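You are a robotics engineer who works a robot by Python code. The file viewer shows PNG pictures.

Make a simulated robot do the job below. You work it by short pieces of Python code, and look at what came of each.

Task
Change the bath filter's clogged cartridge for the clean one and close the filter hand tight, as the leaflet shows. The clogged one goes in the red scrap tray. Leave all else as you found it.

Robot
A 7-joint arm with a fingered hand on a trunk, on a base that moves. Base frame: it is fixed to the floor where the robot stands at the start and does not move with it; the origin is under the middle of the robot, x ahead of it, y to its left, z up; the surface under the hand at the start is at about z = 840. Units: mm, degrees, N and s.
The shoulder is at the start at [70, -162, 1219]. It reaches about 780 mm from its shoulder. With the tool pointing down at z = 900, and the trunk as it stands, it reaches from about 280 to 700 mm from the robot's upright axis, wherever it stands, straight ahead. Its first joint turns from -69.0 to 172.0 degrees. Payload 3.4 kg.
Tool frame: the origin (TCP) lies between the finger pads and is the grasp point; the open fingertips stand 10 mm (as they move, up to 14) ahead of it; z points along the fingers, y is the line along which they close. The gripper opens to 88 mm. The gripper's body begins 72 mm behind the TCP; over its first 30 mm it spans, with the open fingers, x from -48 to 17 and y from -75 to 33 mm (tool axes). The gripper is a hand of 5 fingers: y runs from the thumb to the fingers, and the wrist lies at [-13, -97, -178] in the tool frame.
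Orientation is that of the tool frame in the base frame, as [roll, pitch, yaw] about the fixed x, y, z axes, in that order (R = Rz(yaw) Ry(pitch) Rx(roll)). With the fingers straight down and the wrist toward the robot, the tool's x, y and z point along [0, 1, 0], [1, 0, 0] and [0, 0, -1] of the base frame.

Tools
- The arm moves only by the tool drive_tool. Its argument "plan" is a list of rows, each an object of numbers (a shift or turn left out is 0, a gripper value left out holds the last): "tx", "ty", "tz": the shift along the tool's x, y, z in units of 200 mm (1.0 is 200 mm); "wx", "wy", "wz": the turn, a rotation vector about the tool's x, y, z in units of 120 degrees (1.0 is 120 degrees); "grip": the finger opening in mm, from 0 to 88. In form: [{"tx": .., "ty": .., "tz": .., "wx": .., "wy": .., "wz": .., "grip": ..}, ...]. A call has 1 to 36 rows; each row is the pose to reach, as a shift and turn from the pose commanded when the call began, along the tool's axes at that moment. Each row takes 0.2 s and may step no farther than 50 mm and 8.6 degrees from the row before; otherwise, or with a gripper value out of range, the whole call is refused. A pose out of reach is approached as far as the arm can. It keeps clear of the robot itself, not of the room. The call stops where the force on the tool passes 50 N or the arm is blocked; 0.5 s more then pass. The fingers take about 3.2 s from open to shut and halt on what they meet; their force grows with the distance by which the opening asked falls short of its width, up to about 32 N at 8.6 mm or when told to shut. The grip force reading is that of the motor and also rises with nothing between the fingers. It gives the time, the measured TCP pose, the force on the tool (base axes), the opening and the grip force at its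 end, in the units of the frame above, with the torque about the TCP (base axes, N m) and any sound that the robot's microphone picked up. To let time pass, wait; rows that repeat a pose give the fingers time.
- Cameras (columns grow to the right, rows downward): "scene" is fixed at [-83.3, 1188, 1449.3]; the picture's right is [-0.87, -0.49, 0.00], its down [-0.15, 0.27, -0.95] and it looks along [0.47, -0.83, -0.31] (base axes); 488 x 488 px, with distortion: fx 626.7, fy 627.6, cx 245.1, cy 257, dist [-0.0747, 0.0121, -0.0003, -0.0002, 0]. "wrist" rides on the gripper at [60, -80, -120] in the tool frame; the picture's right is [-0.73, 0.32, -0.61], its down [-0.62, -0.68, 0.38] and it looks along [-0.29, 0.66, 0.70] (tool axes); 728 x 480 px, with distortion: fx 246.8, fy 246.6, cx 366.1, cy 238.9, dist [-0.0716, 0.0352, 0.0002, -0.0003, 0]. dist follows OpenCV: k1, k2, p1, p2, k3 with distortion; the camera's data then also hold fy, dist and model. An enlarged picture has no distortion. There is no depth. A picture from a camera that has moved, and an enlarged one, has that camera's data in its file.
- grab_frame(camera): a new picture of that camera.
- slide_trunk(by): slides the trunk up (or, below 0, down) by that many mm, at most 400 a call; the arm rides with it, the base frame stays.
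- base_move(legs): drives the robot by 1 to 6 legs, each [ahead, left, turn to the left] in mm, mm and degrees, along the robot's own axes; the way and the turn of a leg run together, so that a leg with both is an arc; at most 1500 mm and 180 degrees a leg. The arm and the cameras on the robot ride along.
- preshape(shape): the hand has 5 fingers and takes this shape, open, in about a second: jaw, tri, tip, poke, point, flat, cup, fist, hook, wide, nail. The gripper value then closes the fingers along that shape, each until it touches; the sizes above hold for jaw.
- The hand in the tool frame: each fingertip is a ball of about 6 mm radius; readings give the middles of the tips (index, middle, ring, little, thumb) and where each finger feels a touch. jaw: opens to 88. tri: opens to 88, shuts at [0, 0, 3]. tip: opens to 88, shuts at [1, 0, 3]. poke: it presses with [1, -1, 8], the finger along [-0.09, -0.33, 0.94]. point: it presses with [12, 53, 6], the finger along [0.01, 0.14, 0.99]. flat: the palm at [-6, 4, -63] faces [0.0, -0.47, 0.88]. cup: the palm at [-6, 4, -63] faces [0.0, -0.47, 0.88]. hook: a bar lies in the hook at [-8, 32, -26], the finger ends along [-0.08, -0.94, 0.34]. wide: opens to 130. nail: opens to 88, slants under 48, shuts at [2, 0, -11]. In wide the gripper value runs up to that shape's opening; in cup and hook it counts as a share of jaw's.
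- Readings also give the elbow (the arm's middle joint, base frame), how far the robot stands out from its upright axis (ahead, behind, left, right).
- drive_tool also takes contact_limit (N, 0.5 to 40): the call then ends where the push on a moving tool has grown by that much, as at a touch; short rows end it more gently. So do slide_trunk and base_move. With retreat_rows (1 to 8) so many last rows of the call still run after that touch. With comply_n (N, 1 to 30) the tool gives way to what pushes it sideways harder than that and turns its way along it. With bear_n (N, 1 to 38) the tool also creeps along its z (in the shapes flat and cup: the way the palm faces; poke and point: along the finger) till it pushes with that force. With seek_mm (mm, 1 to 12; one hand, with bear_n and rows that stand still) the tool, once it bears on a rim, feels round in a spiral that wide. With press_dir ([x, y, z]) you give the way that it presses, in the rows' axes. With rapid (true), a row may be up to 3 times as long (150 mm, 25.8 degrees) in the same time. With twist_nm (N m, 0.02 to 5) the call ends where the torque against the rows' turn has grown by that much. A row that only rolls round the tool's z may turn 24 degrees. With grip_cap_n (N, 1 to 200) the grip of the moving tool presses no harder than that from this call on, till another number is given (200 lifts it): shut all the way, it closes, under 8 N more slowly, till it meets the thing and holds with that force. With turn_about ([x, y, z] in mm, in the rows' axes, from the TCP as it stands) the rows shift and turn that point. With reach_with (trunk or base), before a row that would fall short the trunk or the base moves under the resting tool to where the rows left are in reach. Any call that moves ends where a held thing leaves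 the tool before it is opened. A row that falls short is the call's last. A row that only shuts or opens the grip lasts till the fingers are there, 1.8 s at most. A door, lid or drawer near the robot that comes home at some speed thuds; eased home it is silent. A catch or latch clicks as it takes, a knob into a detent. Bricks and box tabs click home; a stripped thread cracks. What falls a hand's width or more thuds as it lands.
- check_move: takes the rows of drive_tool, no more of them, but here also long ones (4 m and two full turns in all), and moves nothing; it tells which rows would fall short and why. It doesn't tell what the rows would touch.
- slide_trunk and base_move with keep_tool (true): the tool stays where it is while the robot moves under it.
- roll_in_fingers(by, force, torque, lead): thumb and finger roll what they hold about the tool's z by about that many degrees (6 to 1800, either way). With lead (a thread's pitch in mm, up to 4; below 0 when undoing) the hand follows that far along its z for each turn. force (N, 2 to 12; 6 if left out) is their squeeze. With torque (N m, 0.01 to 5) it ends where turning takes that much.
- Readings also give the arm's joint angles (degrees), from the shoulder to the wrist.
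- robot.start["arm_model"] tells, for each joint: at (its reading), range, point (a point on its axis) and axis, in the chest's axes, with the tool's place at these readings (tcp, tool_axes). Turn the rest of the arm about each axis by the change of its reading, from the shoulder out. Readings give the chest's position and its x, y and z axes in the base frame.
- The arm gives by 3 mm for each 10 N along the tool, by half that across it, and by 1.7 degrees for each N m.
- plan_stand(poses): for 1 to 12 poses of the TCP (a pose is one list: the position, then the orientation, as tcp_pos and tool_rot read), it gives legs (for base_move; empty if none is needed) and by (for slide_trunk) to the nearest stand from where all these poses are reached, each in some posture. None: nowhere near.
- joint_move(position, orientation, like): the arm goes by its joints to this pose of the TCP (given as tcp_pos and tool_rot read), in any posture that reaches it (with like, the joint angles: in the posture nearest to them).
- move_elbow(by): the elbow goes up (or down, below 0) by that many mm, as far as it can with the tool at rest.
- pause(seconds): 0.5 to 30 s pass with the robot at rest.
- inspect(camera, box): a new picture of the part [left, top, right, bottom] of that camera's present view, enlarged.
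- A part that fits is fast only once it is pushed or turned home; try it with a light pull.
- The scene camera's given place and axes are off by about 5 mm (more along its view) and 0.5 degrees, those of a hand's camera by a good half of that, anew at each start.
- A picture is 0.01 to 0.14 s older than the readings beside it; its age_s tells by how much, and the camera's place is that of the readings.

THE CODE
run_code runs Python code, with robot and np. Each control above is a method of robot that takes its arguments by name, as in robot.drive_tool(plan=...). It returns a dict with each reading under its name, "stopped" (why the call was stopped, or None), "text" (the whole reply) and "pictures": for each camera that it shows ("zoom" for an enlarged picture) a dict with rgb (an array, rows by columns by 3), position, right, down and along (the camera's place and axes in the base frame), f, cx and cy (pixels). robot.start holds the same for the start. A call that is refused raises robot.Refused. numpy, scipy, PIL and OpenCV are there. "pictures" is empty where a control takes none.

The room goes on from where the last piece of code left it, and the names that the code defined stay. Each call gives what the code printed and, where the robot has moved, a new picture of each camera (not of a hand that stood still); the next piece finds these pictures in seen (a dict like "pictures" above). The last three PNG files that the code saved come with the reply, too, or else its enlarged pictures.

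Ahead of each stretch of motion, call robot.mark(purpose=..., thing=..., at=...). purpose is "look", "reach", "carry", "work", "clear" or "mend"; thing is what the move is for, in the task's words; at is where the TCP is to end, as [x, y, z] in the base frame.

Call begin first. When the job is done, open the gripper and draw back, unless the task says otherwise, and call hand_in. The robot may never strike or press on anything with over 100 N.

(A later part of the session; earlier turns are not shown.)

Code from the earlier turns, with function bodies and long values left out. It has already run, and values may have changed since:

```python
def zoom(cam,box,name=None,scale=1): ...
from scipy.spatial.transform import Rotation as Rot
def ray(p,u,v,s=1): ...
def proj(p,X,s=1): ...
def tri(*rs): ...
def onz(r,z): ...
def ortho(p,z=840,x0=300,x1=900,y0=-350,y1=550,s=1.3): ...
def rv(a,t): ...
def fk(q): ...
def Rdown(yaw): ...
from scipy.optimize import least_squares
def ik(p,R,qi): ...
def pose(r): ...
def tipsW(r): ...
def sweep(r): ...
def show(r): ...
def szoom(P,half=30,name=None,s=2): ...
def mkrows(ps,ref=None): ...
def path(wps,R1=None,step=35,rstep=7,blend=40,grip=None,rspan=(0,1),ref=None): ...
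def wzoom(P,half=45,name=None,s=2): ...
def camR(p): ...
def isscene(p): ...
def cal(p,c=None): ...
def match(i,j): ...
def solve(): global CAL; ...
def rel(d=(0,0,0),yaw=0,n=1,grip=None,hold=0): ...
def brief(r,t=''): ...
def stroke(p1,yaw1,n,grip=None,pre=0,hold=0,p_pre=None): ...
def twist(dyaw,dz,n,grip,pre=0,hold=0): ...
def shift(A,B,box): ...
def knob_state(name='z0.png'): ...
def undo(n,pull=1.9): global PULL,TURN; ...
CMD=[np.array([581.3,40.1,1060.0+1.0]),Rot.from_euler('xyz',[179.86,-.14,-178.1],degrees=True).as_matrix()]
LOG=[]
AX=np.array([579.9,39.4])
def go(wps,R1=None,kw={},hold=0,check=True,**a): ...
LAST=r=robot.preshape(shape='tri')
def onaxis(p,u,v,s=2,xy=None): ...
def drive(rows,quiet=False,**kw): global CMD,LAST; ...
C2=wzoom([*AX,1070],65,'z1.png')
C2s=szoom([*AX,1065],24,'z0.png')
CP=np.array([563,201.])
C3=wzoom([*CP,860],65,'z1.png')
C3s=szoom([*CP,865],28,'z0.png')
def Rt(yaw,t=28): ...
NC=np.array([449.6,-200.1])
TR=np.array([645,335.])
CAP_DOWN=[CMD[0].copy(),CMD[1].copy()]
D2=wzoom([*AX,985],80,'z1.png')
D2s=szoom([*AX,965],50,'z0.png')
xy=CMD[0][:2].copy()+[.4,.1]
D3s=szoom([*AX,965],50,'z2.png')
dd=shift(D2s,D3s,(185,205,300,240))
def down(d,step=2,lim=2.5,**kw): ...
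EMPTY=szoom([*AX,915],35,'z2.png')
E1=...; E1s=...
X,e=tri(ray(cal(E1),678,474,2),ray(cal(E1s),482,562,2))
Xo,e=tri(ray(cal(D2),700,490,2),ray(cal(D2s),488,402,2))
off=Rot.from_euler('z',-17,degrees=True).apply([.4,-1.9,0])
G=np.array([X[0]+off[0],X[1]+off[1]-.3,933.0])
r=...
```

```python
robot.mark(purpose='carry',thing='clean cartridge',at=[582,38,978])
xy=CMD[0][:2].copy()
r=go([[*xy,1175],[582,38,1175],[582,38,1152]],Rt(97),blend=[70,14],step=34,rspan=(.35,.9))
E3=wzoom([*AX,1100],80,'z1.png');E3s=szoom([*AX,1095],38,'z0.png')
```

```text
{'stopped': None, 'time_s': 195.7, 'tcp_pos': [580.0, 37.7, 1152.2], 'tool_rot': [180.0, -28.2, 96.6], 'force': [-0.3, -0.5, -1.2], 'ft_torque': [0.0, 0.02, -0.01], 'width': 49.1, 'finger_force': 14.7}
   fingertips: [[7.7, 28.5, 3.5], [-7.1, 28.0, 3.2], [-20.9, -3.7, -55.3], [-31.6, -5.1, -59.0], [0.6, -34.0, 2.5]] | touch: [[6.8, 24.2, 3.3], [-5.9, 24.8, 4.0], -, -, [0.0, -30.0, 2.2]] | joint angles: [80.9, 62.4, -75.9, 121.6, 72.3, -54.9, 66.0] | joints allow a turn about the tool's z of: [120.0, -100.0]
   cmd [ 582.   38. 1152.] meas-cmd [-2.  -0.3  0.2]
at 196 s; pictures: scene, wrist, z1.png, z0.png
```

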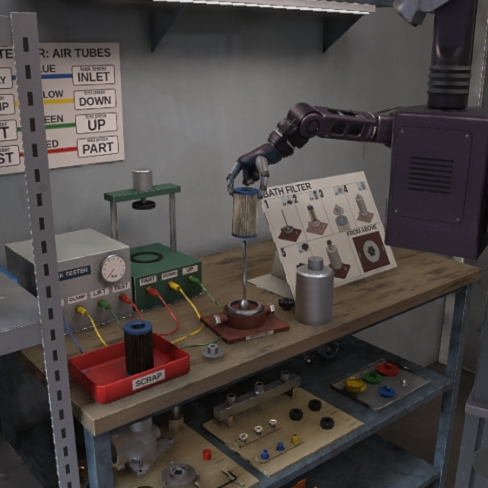

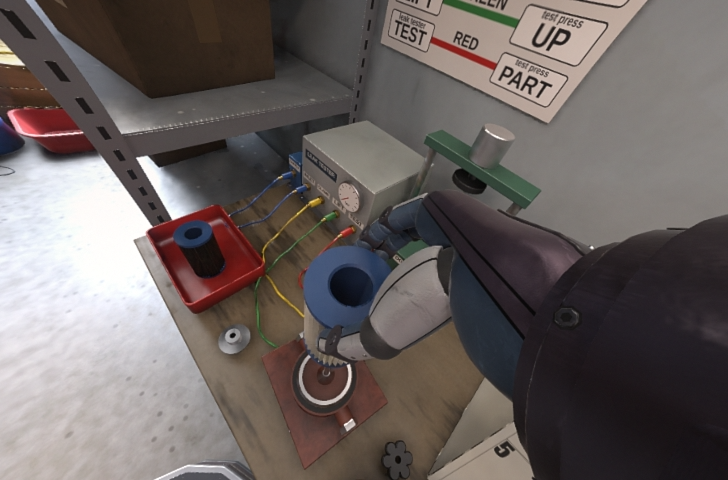

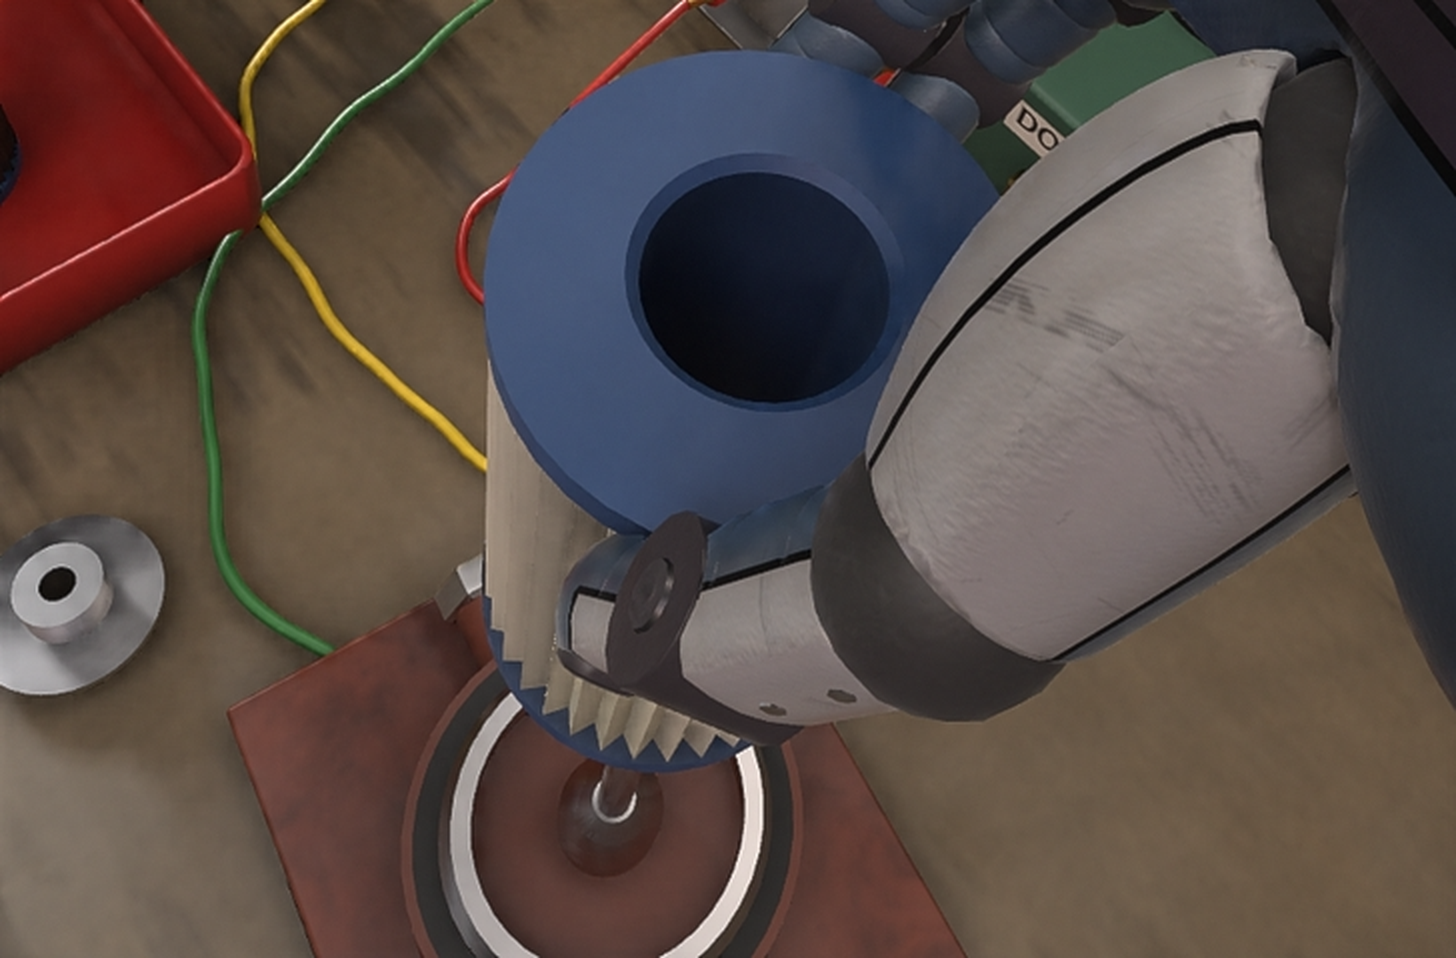

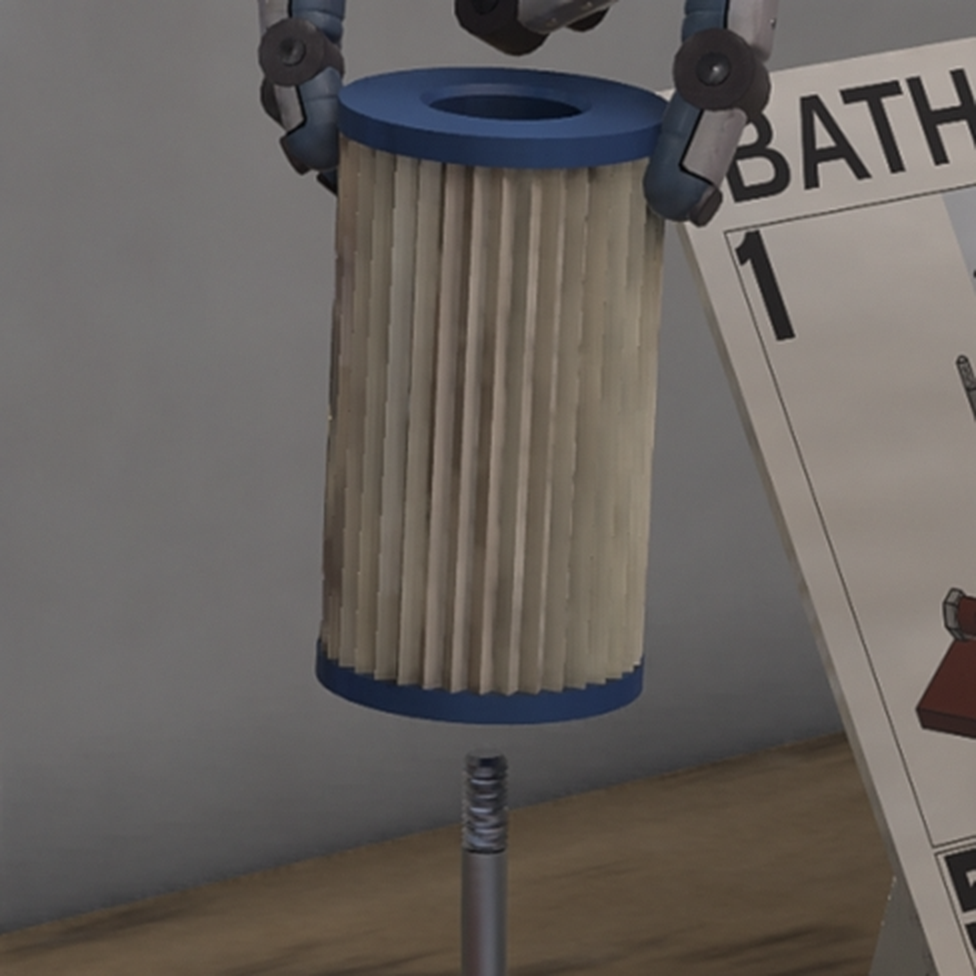

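```python
TH=np.linspace(0,2*np.pi,721)
def circ(x,h,r):
    R=Rot.from_rotvec(np.radians([x[3],x[4],0])).as_matrix()
    return x[:3]+np.c_[r*np.cos(TH),r*np.sin(TH),np.full(len(TH),h)]@R.T
def cdist(p,C,pts):
    uv=proj(p,C,2);out=[];t=np.gradient(uv,axis=0);t/=np.linalg.norm(t,axis=1)[:,None]
    sc=np.linalg.norm(C[0]-p['position'])/p['f']/2
    for q in pts:
        d=np.array(q)-uv;i=np.argmin((d*d).sum(1));out.append((t[i,0]*d[i,1]-t[i,1]*d[i,0])*sc)
    return out
def fit(obs,x0,tiltw=0.01):
    obs=[(cal(p),h,r,pts) for p,h,r,pts in obs]
    def f(x): return np.concatenate([cdist(p,circ(x,h,r),pts) for p,h,r,pts in obs]+[x[3:]*tiltw])
    s=least_squares(f,np.r_[x0,0,0.],diff_step=1e-5,x_scale=1.)
    print('pose',s.x,'rms',np.sqrt(np.mean(s.fun**2)).round(2),s.fun[:-2].round(1));return s.x
def ptof(x,h): return x[:3]+Rot.from_rotvec(np.radians([x[3],x[4],0])).apply([0,0,h])
x=fit([(E3,0,28,[(740,51),(600,89),(512,178),(486,280),(880,85),(980,166)]),(E3,-100,28,[(665,772),(600,760),(540,724),(720,764)]),
       (E3s,0,28,[(339,99),(490,67),(600,78),(400,74),(505,139)]),(E3s,-100,28,[(316,674),(642,685),(490,724),(400,714),(580,716)])],[578,38,1160])
print(ptof(x,-100))
# the same camera sees the fixed seat: its offset gives the reading's error
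def seen_err(p,lst):
    return [ (onz(ray(cal(p),*uv,2),P[2])-P)[:2] for uv,P in lst]
print(onaxis(EMPTY,480,542))
print(seen_err(E3,[((615,801),np.array([*AX,907.5])),((231,712),np.array([561.64,141.12,850.4]))]))
```

```text
pose [ 576.27   39.95 1160.89    1.23   -1.79] rms 0.23 [-0.1 -0.   0.1 -0.1 -0.3 -0.2 -0.  -0.2  0.1  0.3  0.2  0.  -0.  -0.5  0.   0.1 -0.3 -0.2 -0.2 -0.6]
[ 579.39   42.1  1060.97]
(array([579.76,  39.32, 906.11]), [0.16, 0.16])
[array([-1.26, -0.59]), array([-1.97,  1.09])]
at 196 s; pictures: none, as the robot has not moved
```

```python
def corrected(x,h=0,target=None,gain=1.):
    """commanded pose that sets the fitted part upright with its point at height h on the rod's axis"""
    Q=Rot.from_rotvec(-gain*np.radians([x[3],x[4],0])).as_matrix();c0=ptof(x,h)
    t=AX if target is None else target
    return np.array([*t,c0[2]])+Q@(CMD[0]-c0),Q@CMD[1]
p1,R1=corrected(x,gain=.9);print(p1)
r=go([[p1[0],p1[1],1125],[p1[0],p1[1],1003]],R1,step=20,rspan=(0,.2),blend=5)
if not r['stopped']: r=down(31,step=2.5,lim=4)
E4=wzoom([*AX,985],80,'z1.png');E4s=szoom([*AX,965],50,'z0.png');print(shift(D2s,E4s,(200,185,290,225)))
```

```text
[ 585.38   37.28 1151.88]
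{'stopped': None, 'time_s': 198.1, 'tcp_pos': [585.5, 36.8, 1001.8], 'tool_rot': [-178.2, -27.3, 95.9], 'force': [0.5, -0.3, -0.8], 'ft_torque': [0.03, 0.0, -0.02], 'width': 49.0, 'finger_force': 14.4}
   fingertips: [[7.2, 28.1, 2.9], [-7.8, 27.8, 3.1], [-21.6, -3.2, -54.8], [-31.6, -5.1, -59.0], [-0.2, -33.7, 3.1]] | touch: [[6.3, 25.0, 3.1], [-6.7, 25.6, 3.6], -, -, [-0.8, -29.8, 1.6]] | joint angles: [63.3, 58.5, -83.4, 113.3, 52.8, -39.9, 68.0] | joints allow a turn about the tool's z of: [140.0, -20.0]
   cmd [ 585.38   37.28 1003.  ] meas-cmd [ 0.12 -0.48 -1.2 ]
{'stopped': "stopped in row 13: the force on the tool changed by as much as was asked; the commanded pose now lies on the row's line, as far along as the tool got", 'time_s': 201.3, 'tcp_pos': [583.2, 37.4, 976.2], 'tool_rot': [-178.3, -27.4, 96.0], 'force': [0.3, 0.3, 0.6], 'ft_torque': [0.02, 0.02, -0.01], 'width': 49.0, 'finger_force': 14.2}
   fingertips: [[7.2, 28.1, 2.9], [-7.8, 27.8, 3.1], [-21.6, -3.2, -54.8], [-31.6, -5.1, -59.0], [-0.4, -34.2, 3.1]] | touch: [[7.2, 25.1, 3.2], [-6.8, 24.7, 3.8], -, -, [0.0, -29.6, 3.8]] | joint angles: [59.7, 57.3, -83.5, 110.8, 49.4, -37.2, 68.5] | joints allow a turn about the tool's z of: [150.0, -10.0] | stopped in row 13: the force on the tool changed by as much as was asked; the commanded pose now lies on the row's line, as far along as the tool got
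   cmd [585.38  37.28 976.2 ] meas-cmd [-2.18  0.12  0.  ]
(np.float32(-1.8890686), np.float32(-0.16416931), 0.9574727416038513)
at 201 s; pictures: scene, wrist, z1.png, z0.png
```

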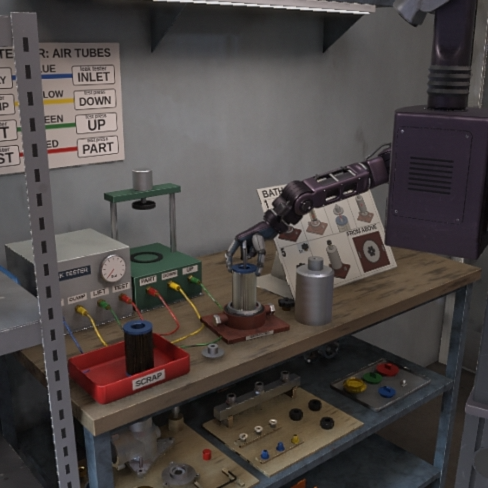

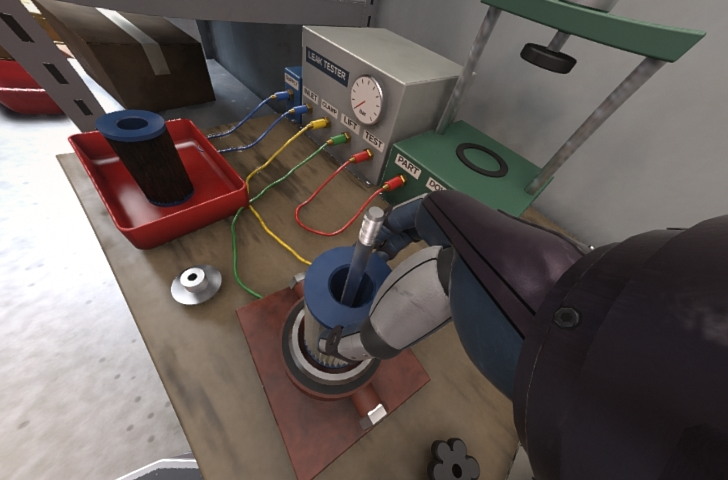

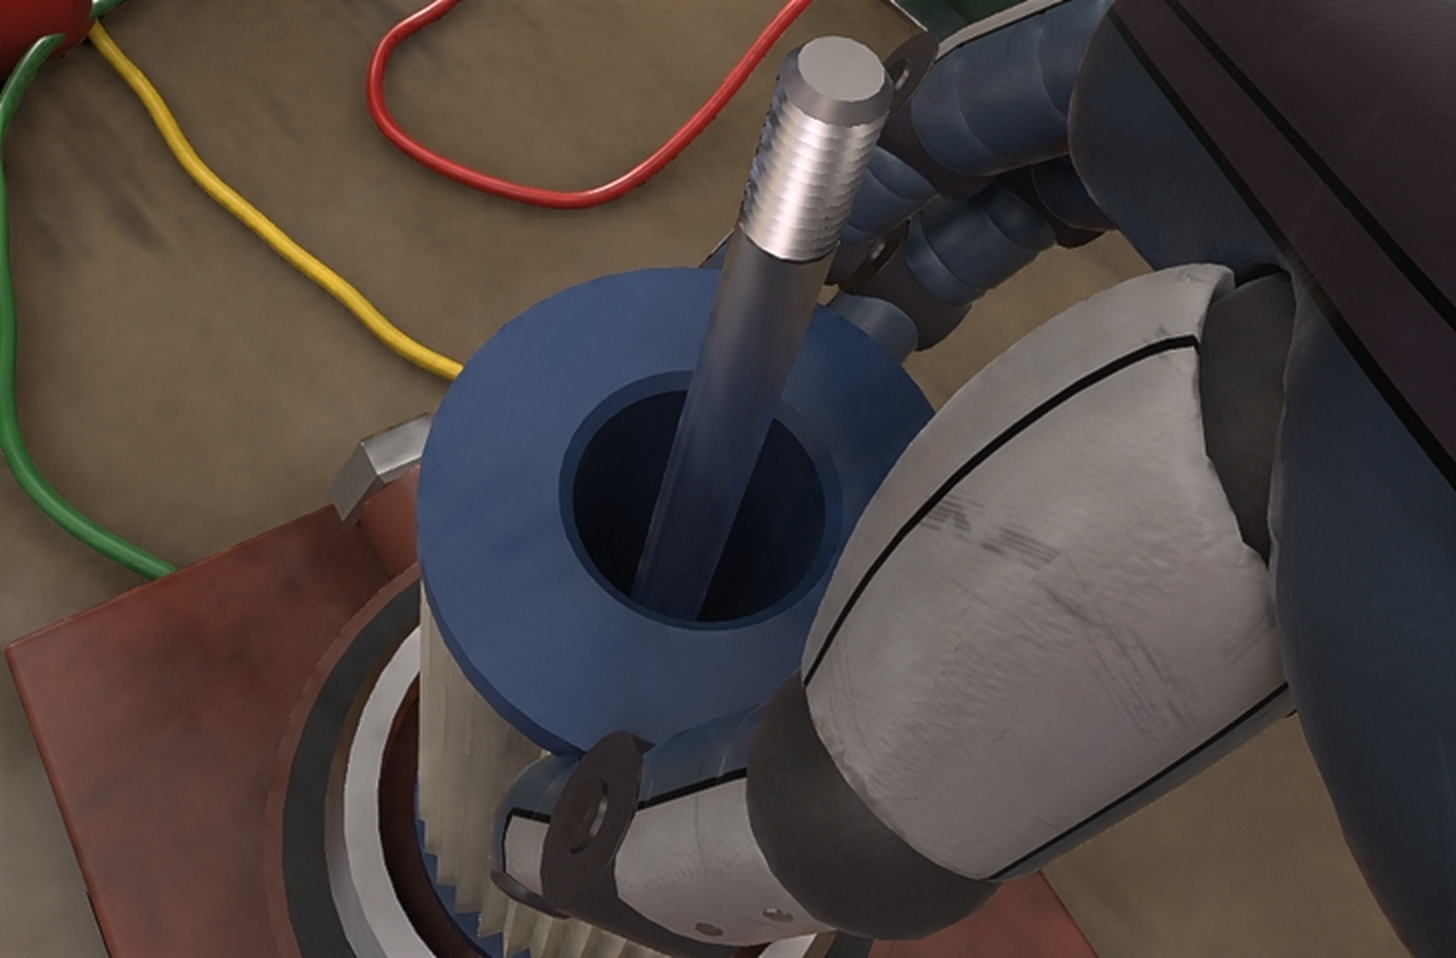

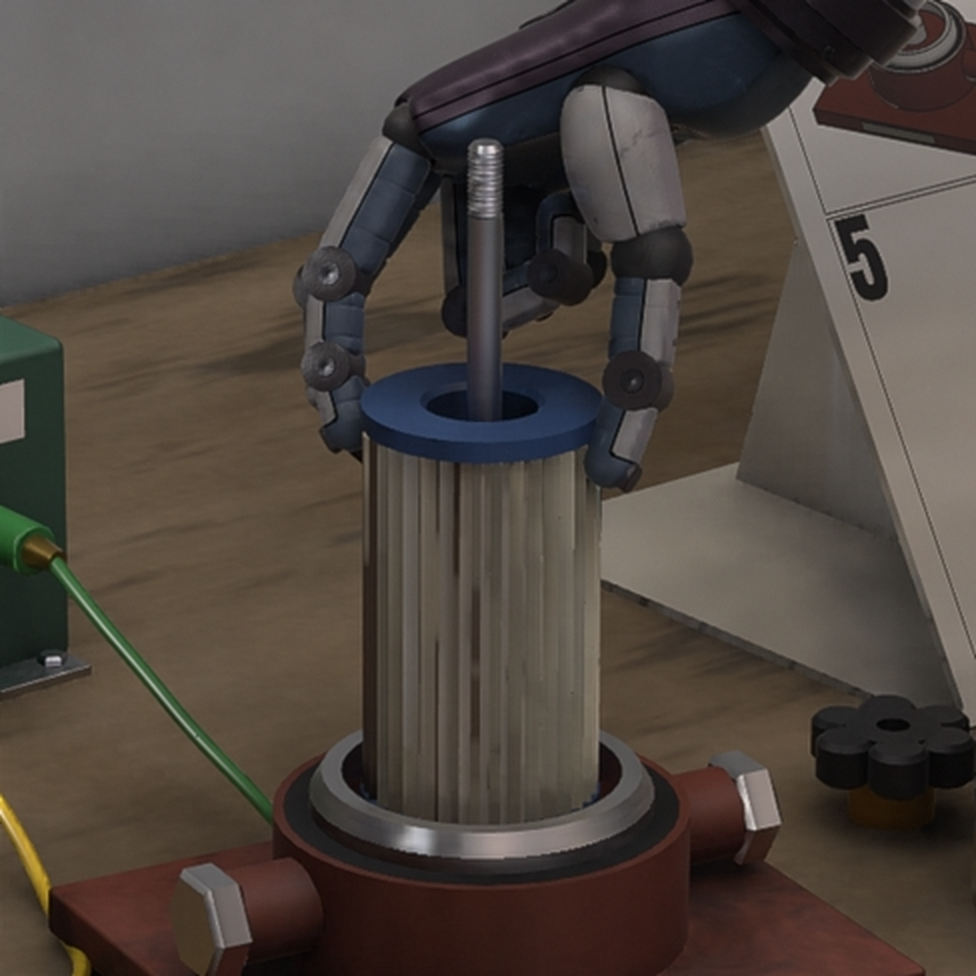

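```python
print(np.array(LOG[-14:]).mean(0))
CMD[0]=CMD[0]+[-.6,0,-.2]
CAPX,e=tri(ray(cal(C3),739,511,2),ray(cal(C3s),481,504,2));print(CAPX,e,CAP_DOWN[0])
robot.mark(purpose='clear',thing='clean cartridge',at=[584,37,1080])
r=drive([dict(grip=72)])
xy=CMD[0][:2].copy()
robot.mark(purpose='reach',thing='cap plate',at=[563.5,200.4,860.5])
ps=path([[*xy,1095],[563.5,200.4,1085],[563.5,200.4,880]],Rdown(125),ref=CMD,blend=[25,90],step=36,rspan=(.25,.8))
ps=[(p,R,(38 if p[1]>70 else 72)) for p,R,g in ps]
rows=mkrows(ps,CMD);assert robot.check_move(plan=rows)['text'].startswith('every')
r=drive(rows)
F1=wzoom([*CP,860],65,'z1.png');F1s=szoom([*CP,865],28,'z0.png');NEWC=szoom([*AX,965],50,'z2.png')
```

```text
[-0.07  0.03 -0.25 -0.02 -0.03 -0.03]
[561.66 200.7  863.78] [0.0, 0.0] [563.4 200.8 860.5]
{'stopped': None, 'time_s': 202.6, 'tcp_pos': [584.7, 36.3, 975.7], 'tool_rot': [-178.2, -27.3, 95.9], 'force': [-0.2, 0.6, -0.1], 'ft_torque': [0.02, 0.01, 0.0], 'width': 74.0, 'finger_force': 0.1}
   mean force: [-0.17, 0.31, 0.52] | fingertips: [[7.7, 42.3, 2.2], [-7.3, 42.1, 4.2], [-20.9, -5.3, -47.4], [-31.7, -6.8, -53.2], [-0.8, -43.2, 2.8]] | joint angles: [59.7, 57.3, -83.6, 110.7, 49.4, -37.1, 68.4] | joints allow a turn about the tool's z of: [150.0, -10.0]
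   cmd [584.78  37.28 976.  ] meas-cmd [-0.08 -0.98 -0.3 ]
{'stopped': None, 'time_s': 206.2, 'tcp_pos': [562.7, 198.9, 880.5], 'tool_rot': [180.0, -0.1, 124.9], 'force': [-0.7, -0.2, 0.1], 'ft_torque': [0.02, 0.01, 0.02], 'width': 37.3, 'finger_force': 0.0}
   fingertips: [[6.3, 24.8, 3.0], [-7.0, 24.7, 3.7], [-20.6, -5.9, -46.5], [-31.4, -7.0, -51.5], [-0.1, -25.9, 2.7]] | joint angles: [60.4, 22.9, -98.5, 96.8, 26.7, -51.8, 60.7] | joints allow a turn about the tool's z of: [120.0, -30.0]
   cmd [563.5 200.4 880. ] meas-cmd [-0.8 -1.5  0.5]
at 206 s; pictures: scene, wrist, z1.png, z0.png, z2.png
```

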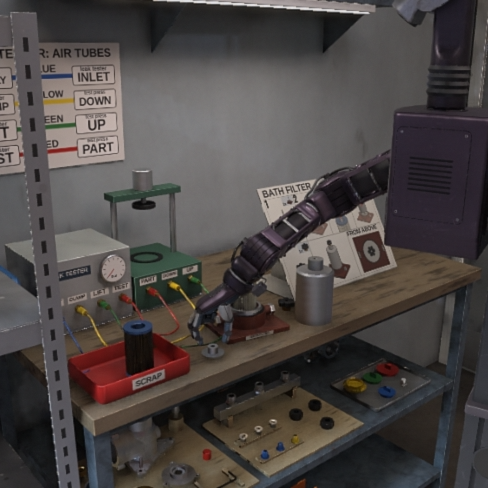

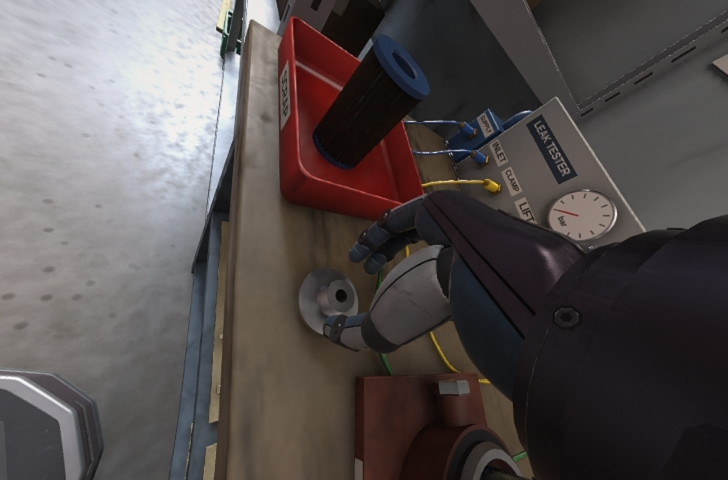

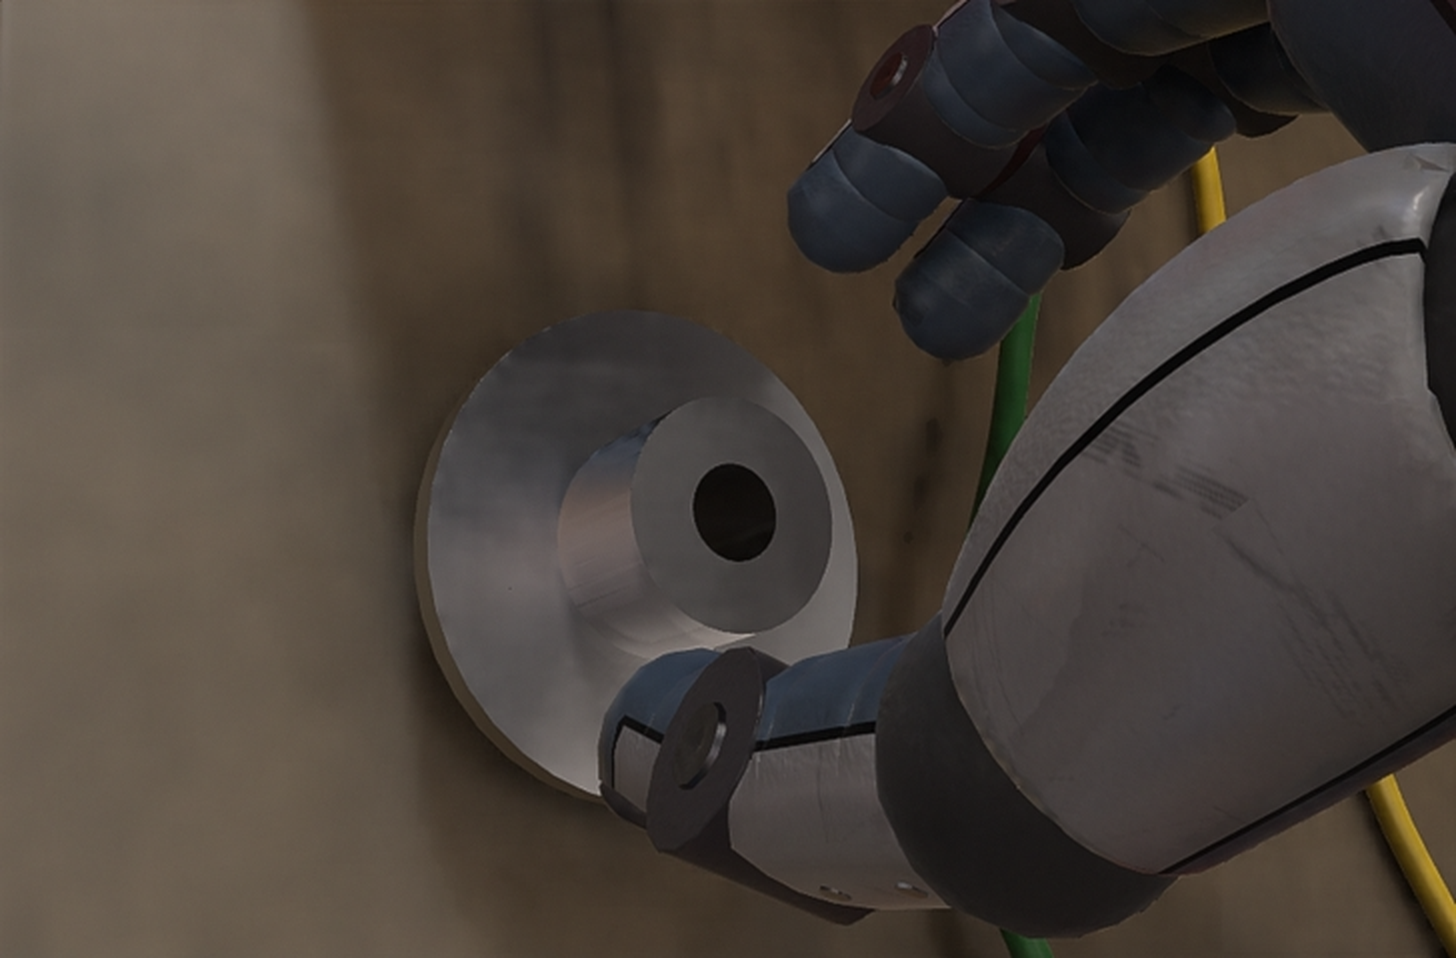

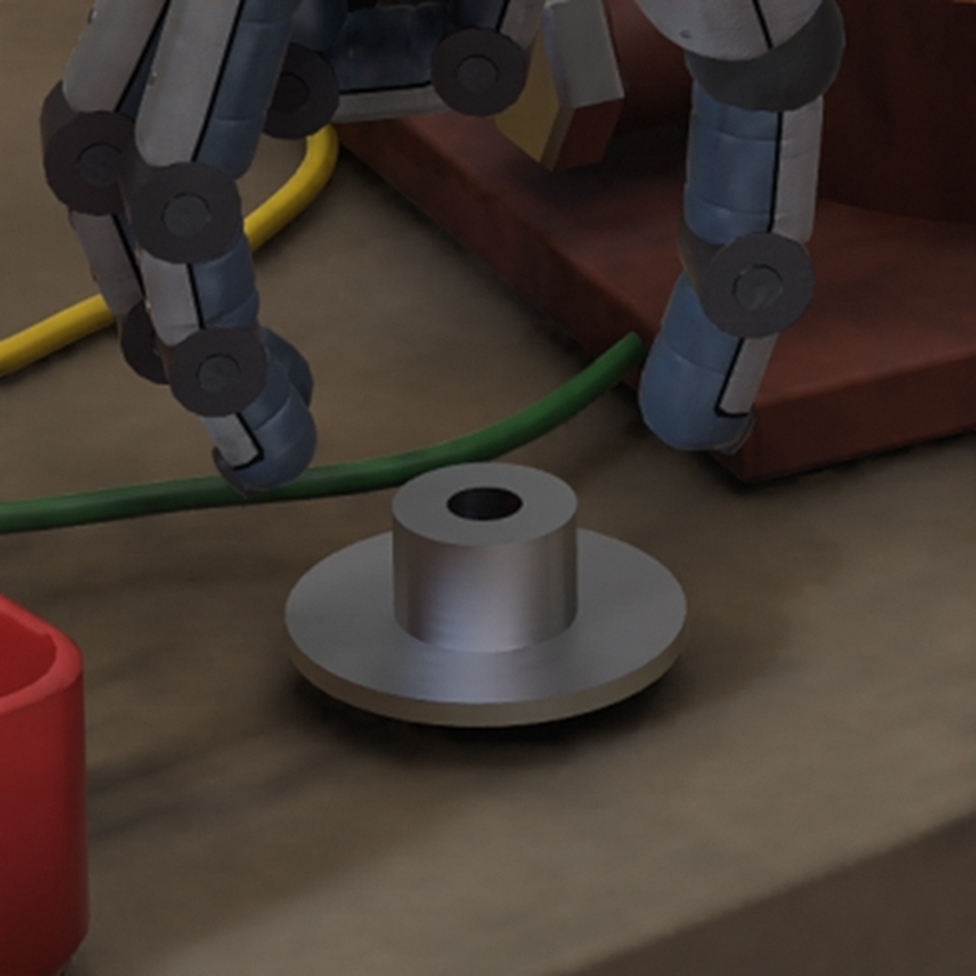

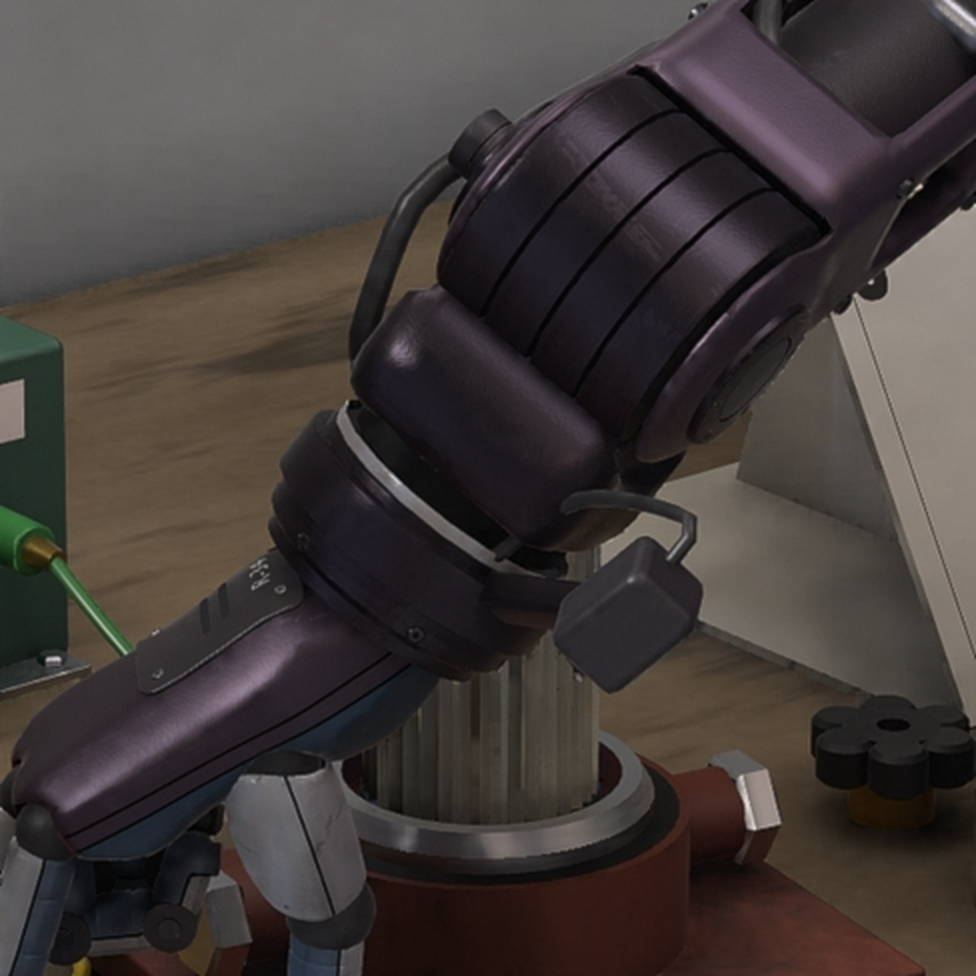

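```python
X,e=tri(ray(cal(F1),734,512,2),ray(cal(F1s),485,504,2));print(X,e,X-pose(LAST)[0])
CAPOBS=[(F1,0,4.6,[(693,507),(776,517),(730,463),(740,561)]),(F1,0,11,[(631,497),(832,523),(722,396),(742,633)]),(F1,-14,24,[(428,535),(625,310),(857,590),(500,360),(472,700),(560,780),(775,375)]),
 (F1s,0,11,[(392,505),(577,503),(485,463),(485,545)]),(F1s,-14,24,[(286,612),(686,607),(487,703)])]
x=fit(CAPOBS,X)
d=(X-pose(LAST)[0])[:2]-np.array([-2.0,.6]);print(d)
G=np.array([*(CMD[0][:2]+.7*d),860.8])
r=go([G],step=8,grip=30)
r=drive([dict(grip=0)]*2,grip_cap_n=9)
F2=wzoom([*CP,860],65,None);F2s=szoom([*CP,865],28,'z2.png')
robot.mark(purpose='carry',thing='cap plate',at=[581,40,999])
if 8<r['width']<22:
    r=go([[G[0],G[1],1095],[581.2,40.2,1095],[581.2,40.2,1072]],Rdown(135),blend=[80,14],step=34,rspan=(.3,.85))
    F3=wzoom([*AX,1050],70,'z1.png');F3s=szoom([*AX,1065],24,'z0.png')
```

```text
[562.74 197.9  862.16] [0.21, 0.21] [  0.04  -1.   -18.34]
pose [562.52 197.83 862.18   0.19  -0.28] rms 0.26 [-0.1  0.   0.  -0.1 -0.   0.1  0.1  0.   0.2 -0.1  0.2  0.1  0.7  0.6 -0.1  0.5 -0.4  0.1 -0.2  0.2 -0.3 -0.2]
[ 2.04 -1.6 ]
{'stopped': None, 'time_s': 207.5, 'tcp_pos': [564.8, 200.0, 861.2], 'tool_rot': [180.0, -0.1, 124.9], 'force': [-0.4, 0.1, -0.1], 'ft_torque': [0.01, 0.0, -0.01], 'width': 29.2, 'finger_force': 0.1}
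   fingertips: [[7.1, 20.4, 2.7], [-6.9, 21.4, 4.1], [-20.6, -5.9, -46.5], [-31.4, -7.0, -51.5], [0.3, -21.3, 2.3]] | joint angles: [59.4, 21.9, -100.1, 93.2, 25.1, -48.8, 61.6] | joints allow a turn about the tool's z of: [40.0, -30.0]
   cmd [564.93 199.28 860.8 ] meas-cmd [-0.13  0.72  0.4 ]
{'stopped': None, 'time_s': 209.1, 'tcp_pos': [565.2, 198.0, 861.0], 'tool_rot': [180.0, -0.1, 124.9], 'force': [-0.2, 1.0, -0.5], 'ft_torque': [-0.01, -0.02, 0.01], 'width': 16.7, 'finger_force': 8.4}
   mean force: [0.04, 0.07, 0.21] | fingertips: [[7.5, 12.9, 2.4], [-8.1, 11.8, 4.0], [-21.3, -6.3, -51.0], [-29.9, -6.7, -55.7], [-0.1, -15.0, 1.8]] | touch: [[5.9, 10.5, 3.3], [-4.8, 8.5, 2.9], -, -, [-0.5, -10.2, 2.2]] | joint angles: [59.3, 22.0, -100.1, 93.4, 25.0, -48.8, 61.6] | joints allow a turn about the tool's z of: [40.0, -30.0]
   cmd [564.93 199.28 860.8 ] meas-cmd [ 0.27 -1.28  0.2 ]
{'stopped': None, 'time_s': 212.3, 'tcp_pos': [581.9, 39.6, 1073.6], 'tool_rot': [179.8, 0.0, 134.7], 'force': [0.6, -0.1, -0.6], 'ft_torque': [0.04, -0.03, -0.03], 'width': 16.6, 'finger_force': 9.0}
   fingertips: [[7.5, 12.9, 2.4], [-8.1, 11.8, 4.0], [-20.1, -3.7, -55.0], [-30.9, -5.0, -59.8], [-0.1, -15.0, 1.8]] | touch: [[6.1, 9.7, 3.5], [-5.3, 8.6, 2.4], -, -, [0.1, -11.3, 1.6]] | joint angles: [84.1, 55.1, -90.2, 115.5, 72.7, -51.5, 20.3] | joints allow a turn about the tool's z of: [150.0, -100.0]
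   cmd [ 581.2   40.2 1072. ] meas-cmd [ 0.7 -0.6  1.6]
at 212 s; pictures: scene, wrist, z2.png, z1.png, z0.png
```

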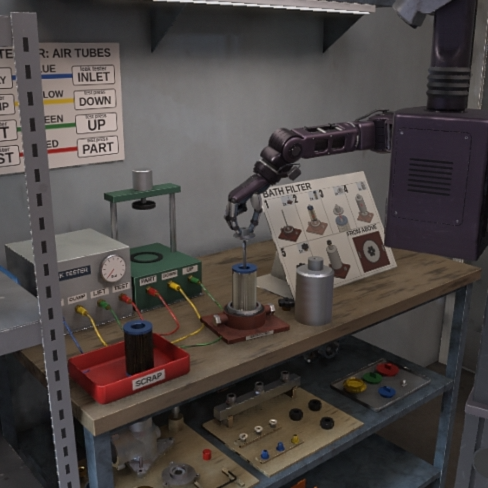

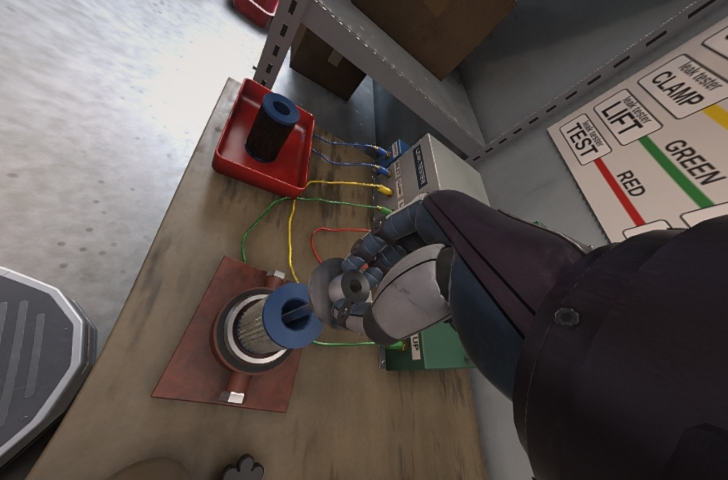

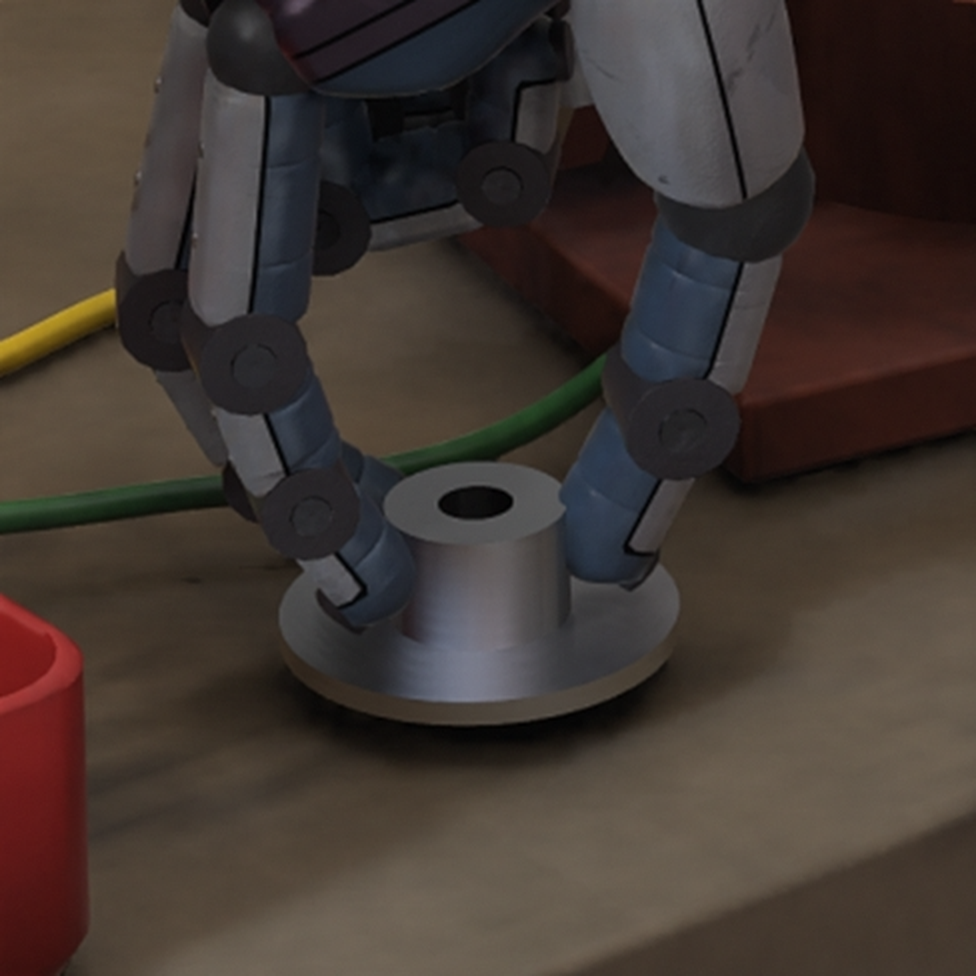

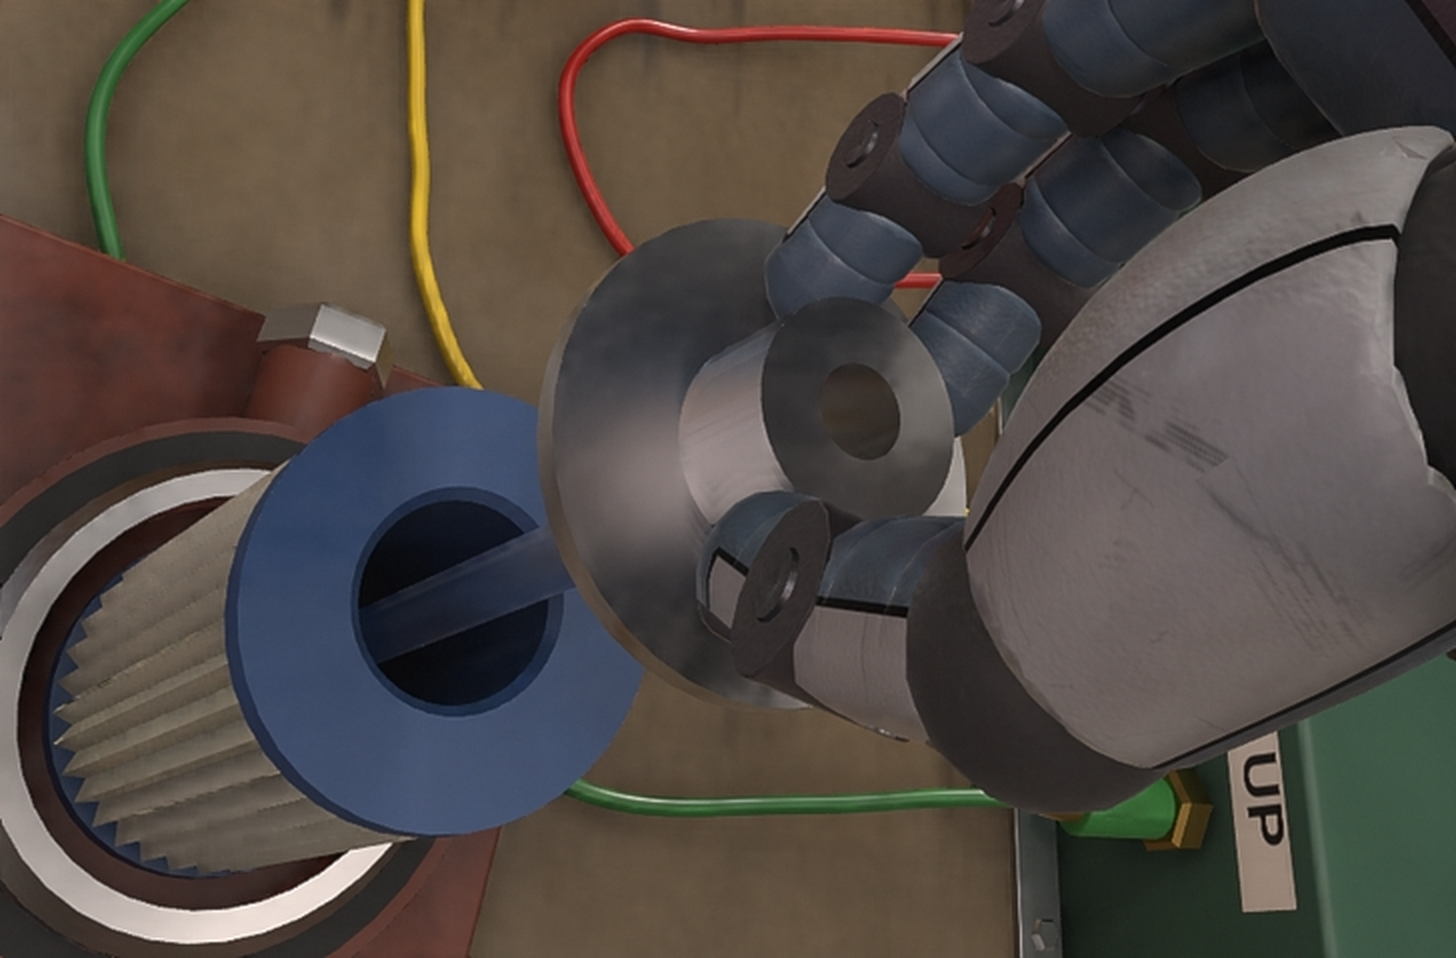

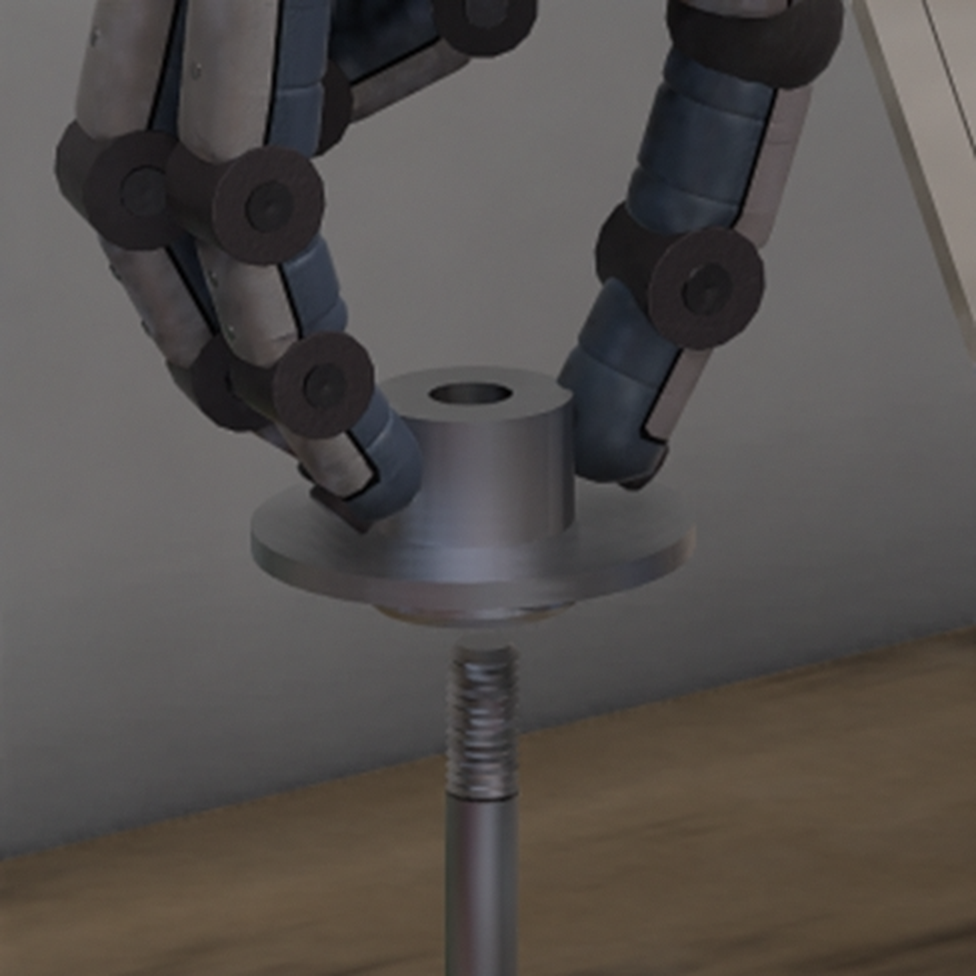

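```python
def fit2(obs,x0,fixed=[],rod=[],tiltw=0.02,pts3=[]):
    """as fit, with the wrist camera's place freed and tied to the rod and other fixed things"""
    def cam(p,x):
        q=cal(p)
        if not isscene(p): q['position']=q['position']+x[5:8]
        return q
    def f(x):
        out=[cdist(cam(p,x),circ(x,h,r),pts) for p,h,r,pts in obs]
        out+=[cdist(cam(p,x),circ(np.array([*AX,z,0,0]),0,r),pts) for p,z,r,pts in fixed]
        for p,a,b in rod:
            ds=[]
            for uv in (a,b):
                o,d=ray(cam(p,x),*uv,2);n=np.cross(d,[0,0,1]);n/=np.linalg.norm(n);ds.append((np.array([*AX,0])-o)@n)
            out.append([3*np.mean(ds)])
        for p,uv,P in pts3:
            o,d=ray(cam(p,x),*uv,2);out.append(np.cross(P-o,d))
        return np.concatenate(out+[x[3:5]*tiltw,x[5:8]*.15])
    s=least_squares(f,np.r_[x0,0,0.,0,0,0],diff_step=None)
    print('pose',s.x,'rms',np.sqrt(np.mean(s.fun**2)).round(2),s.fun.round(1));return s.x
x=fit2([(F3,0,4.6,[(821,407),(900,417),(855,363),(866,460)]),(F3,0,11,[(761,395),(953,425),(845,297),(935,497),(790,478)]),(F3,-14,24,[(553,430),(740,218),(630,253),(580,315),(590,575),(650,650),(720,691),(966,490)]),
 (F3s,0,11,[(573,393),(470,366),(470,421)]),(F3s,0,4.6,[(429,393),(512,393),(470,382),(470,404)]),(F3s,-14,24,[(250,525),(695,520),(473,583)])],[580.5,40,1075],
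 rod=[(F3,(365,606),(380,662)),(F3,(545,527),(570,590))])
print('bottom',ptof(x,-23),AX)
o,d=ray(cal(F3s),484,647,2);print(onaxis(F3s,484,647),onaxis(F3s,481.5,900))
# the same fit for the moment the plate had just left the rod, as a check
x_=fit2([(C2,0,4.6,[(722,464),(806,475),(758,416),(770,523)]),(C2,0,11,[(658,450),(863,485),(750,344),(690,540),(845,555)]),(C2,-14,24,[(431,490),(630,252),(510,292),(470,645),(540,730),(680,790)]),
 (C2s,0,4.6,[(448,366),(532,366),(490,355),(490,377)]),(C2s,-14,24,[(268,497),(714,492),(490,551)])],[580,40,1078],rod=[(C2,(198,660),(215,717)),(C2,(418,563),(440,633))])
print('bottom then',ptof(x_,-23))
```

```text
pose [ 580.45   41.54 1075.29   -0.71    1.04   -0.18    0.4     1.24] rms 0.08 [-0.  -0.  -0.1  0.   0.  -0.  -0.  -0.1 -0.2  0.  -0.  -0.  -0.1  0.2  0.1 -0.2  0.1  0.  -0.1 -0.1 -0.1 -0.1 -0.  -0.1  0.   0.1  0.  -0.   0.
 -0.   0.  -0.   0.1  0.2]
bottom [ 580.03   41.25 1052.29] [579.9  39.4]
(array([ 579.85,   39.37, 1046.3 ]), [0.06, 0.06]) (array([ 579.87,   39.38, 1017.45]), [0.03, 0.03])
pose [ 579.49   39.33 1077.92    0.06    2.23    0.64    0.03   -0.4 ] rms 0.18 [-0.  -0.  -0.1  0.1  0.1  0.1 -0.1 -0.3 -0.3 -0.   0.   0.1  0.1 -0.2  0.2 -0.1  0.1  0.1 -0.   0.2  0.  -0.  -0.5  0.5  0.   0.   0.1  0.  -0.1]
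bottom then [ 578.59   39.35 1054.94]
at 212 s; pictures: none, as the robot has not moved
```

```python
p1,R1=corrected(x,h=-23,gain=.8);print(p1-CMD[0])
ps=[(p1-[0,0,dz],R1,None) for dz in (.5,1.5,3,4.5,6,8,10,13,16)]
r=drive(mkrows(ps,CMD),contact_limit=3)
F4=wzoom([*AX,1050],70,'z1.png');F4s=szoom([*AX,1065],24,'z0.png')
```

```text
[-0.42 -2.05  0.  ]
{'stopped': None, 'time_s': 214.7, 'tcp_pos': [581.8, 38.2, 1056.5], 'tool_rot': [178.9, 0.2, 134.8], 'force': [1.4, 0.4, -0.1], 'ft_torque': [-0.01, -0.01, -0.01], 'width': 14.7, 'finger_force': 8.6}
   fingertips: [[6.8, 12.7, 3.5], [-7.3, 11.3, 4.3], [-20.1, -3.7, -55.0], [-30.9, -5.0, -59.8], [-0.1, -15.0, 1.8]] | touch: [[5.0, 9.3, 4.7], [-4.1, 8.4, 3.1], -, -, [0.2, -11.0, 1.9]] | joint angles: [81.6, 55.8, -90.6, 115.7, 69.6, -49.0, 20.6] | joints allow a turn about the tool's z of: [160.0, -110.0]
   cmd [ 580.78   38.15 1056.  ] meas-cmd [1.02 0.05 0.5 ]
at 215 s; pictures: scene, wrist, z1.png, z0.png
```

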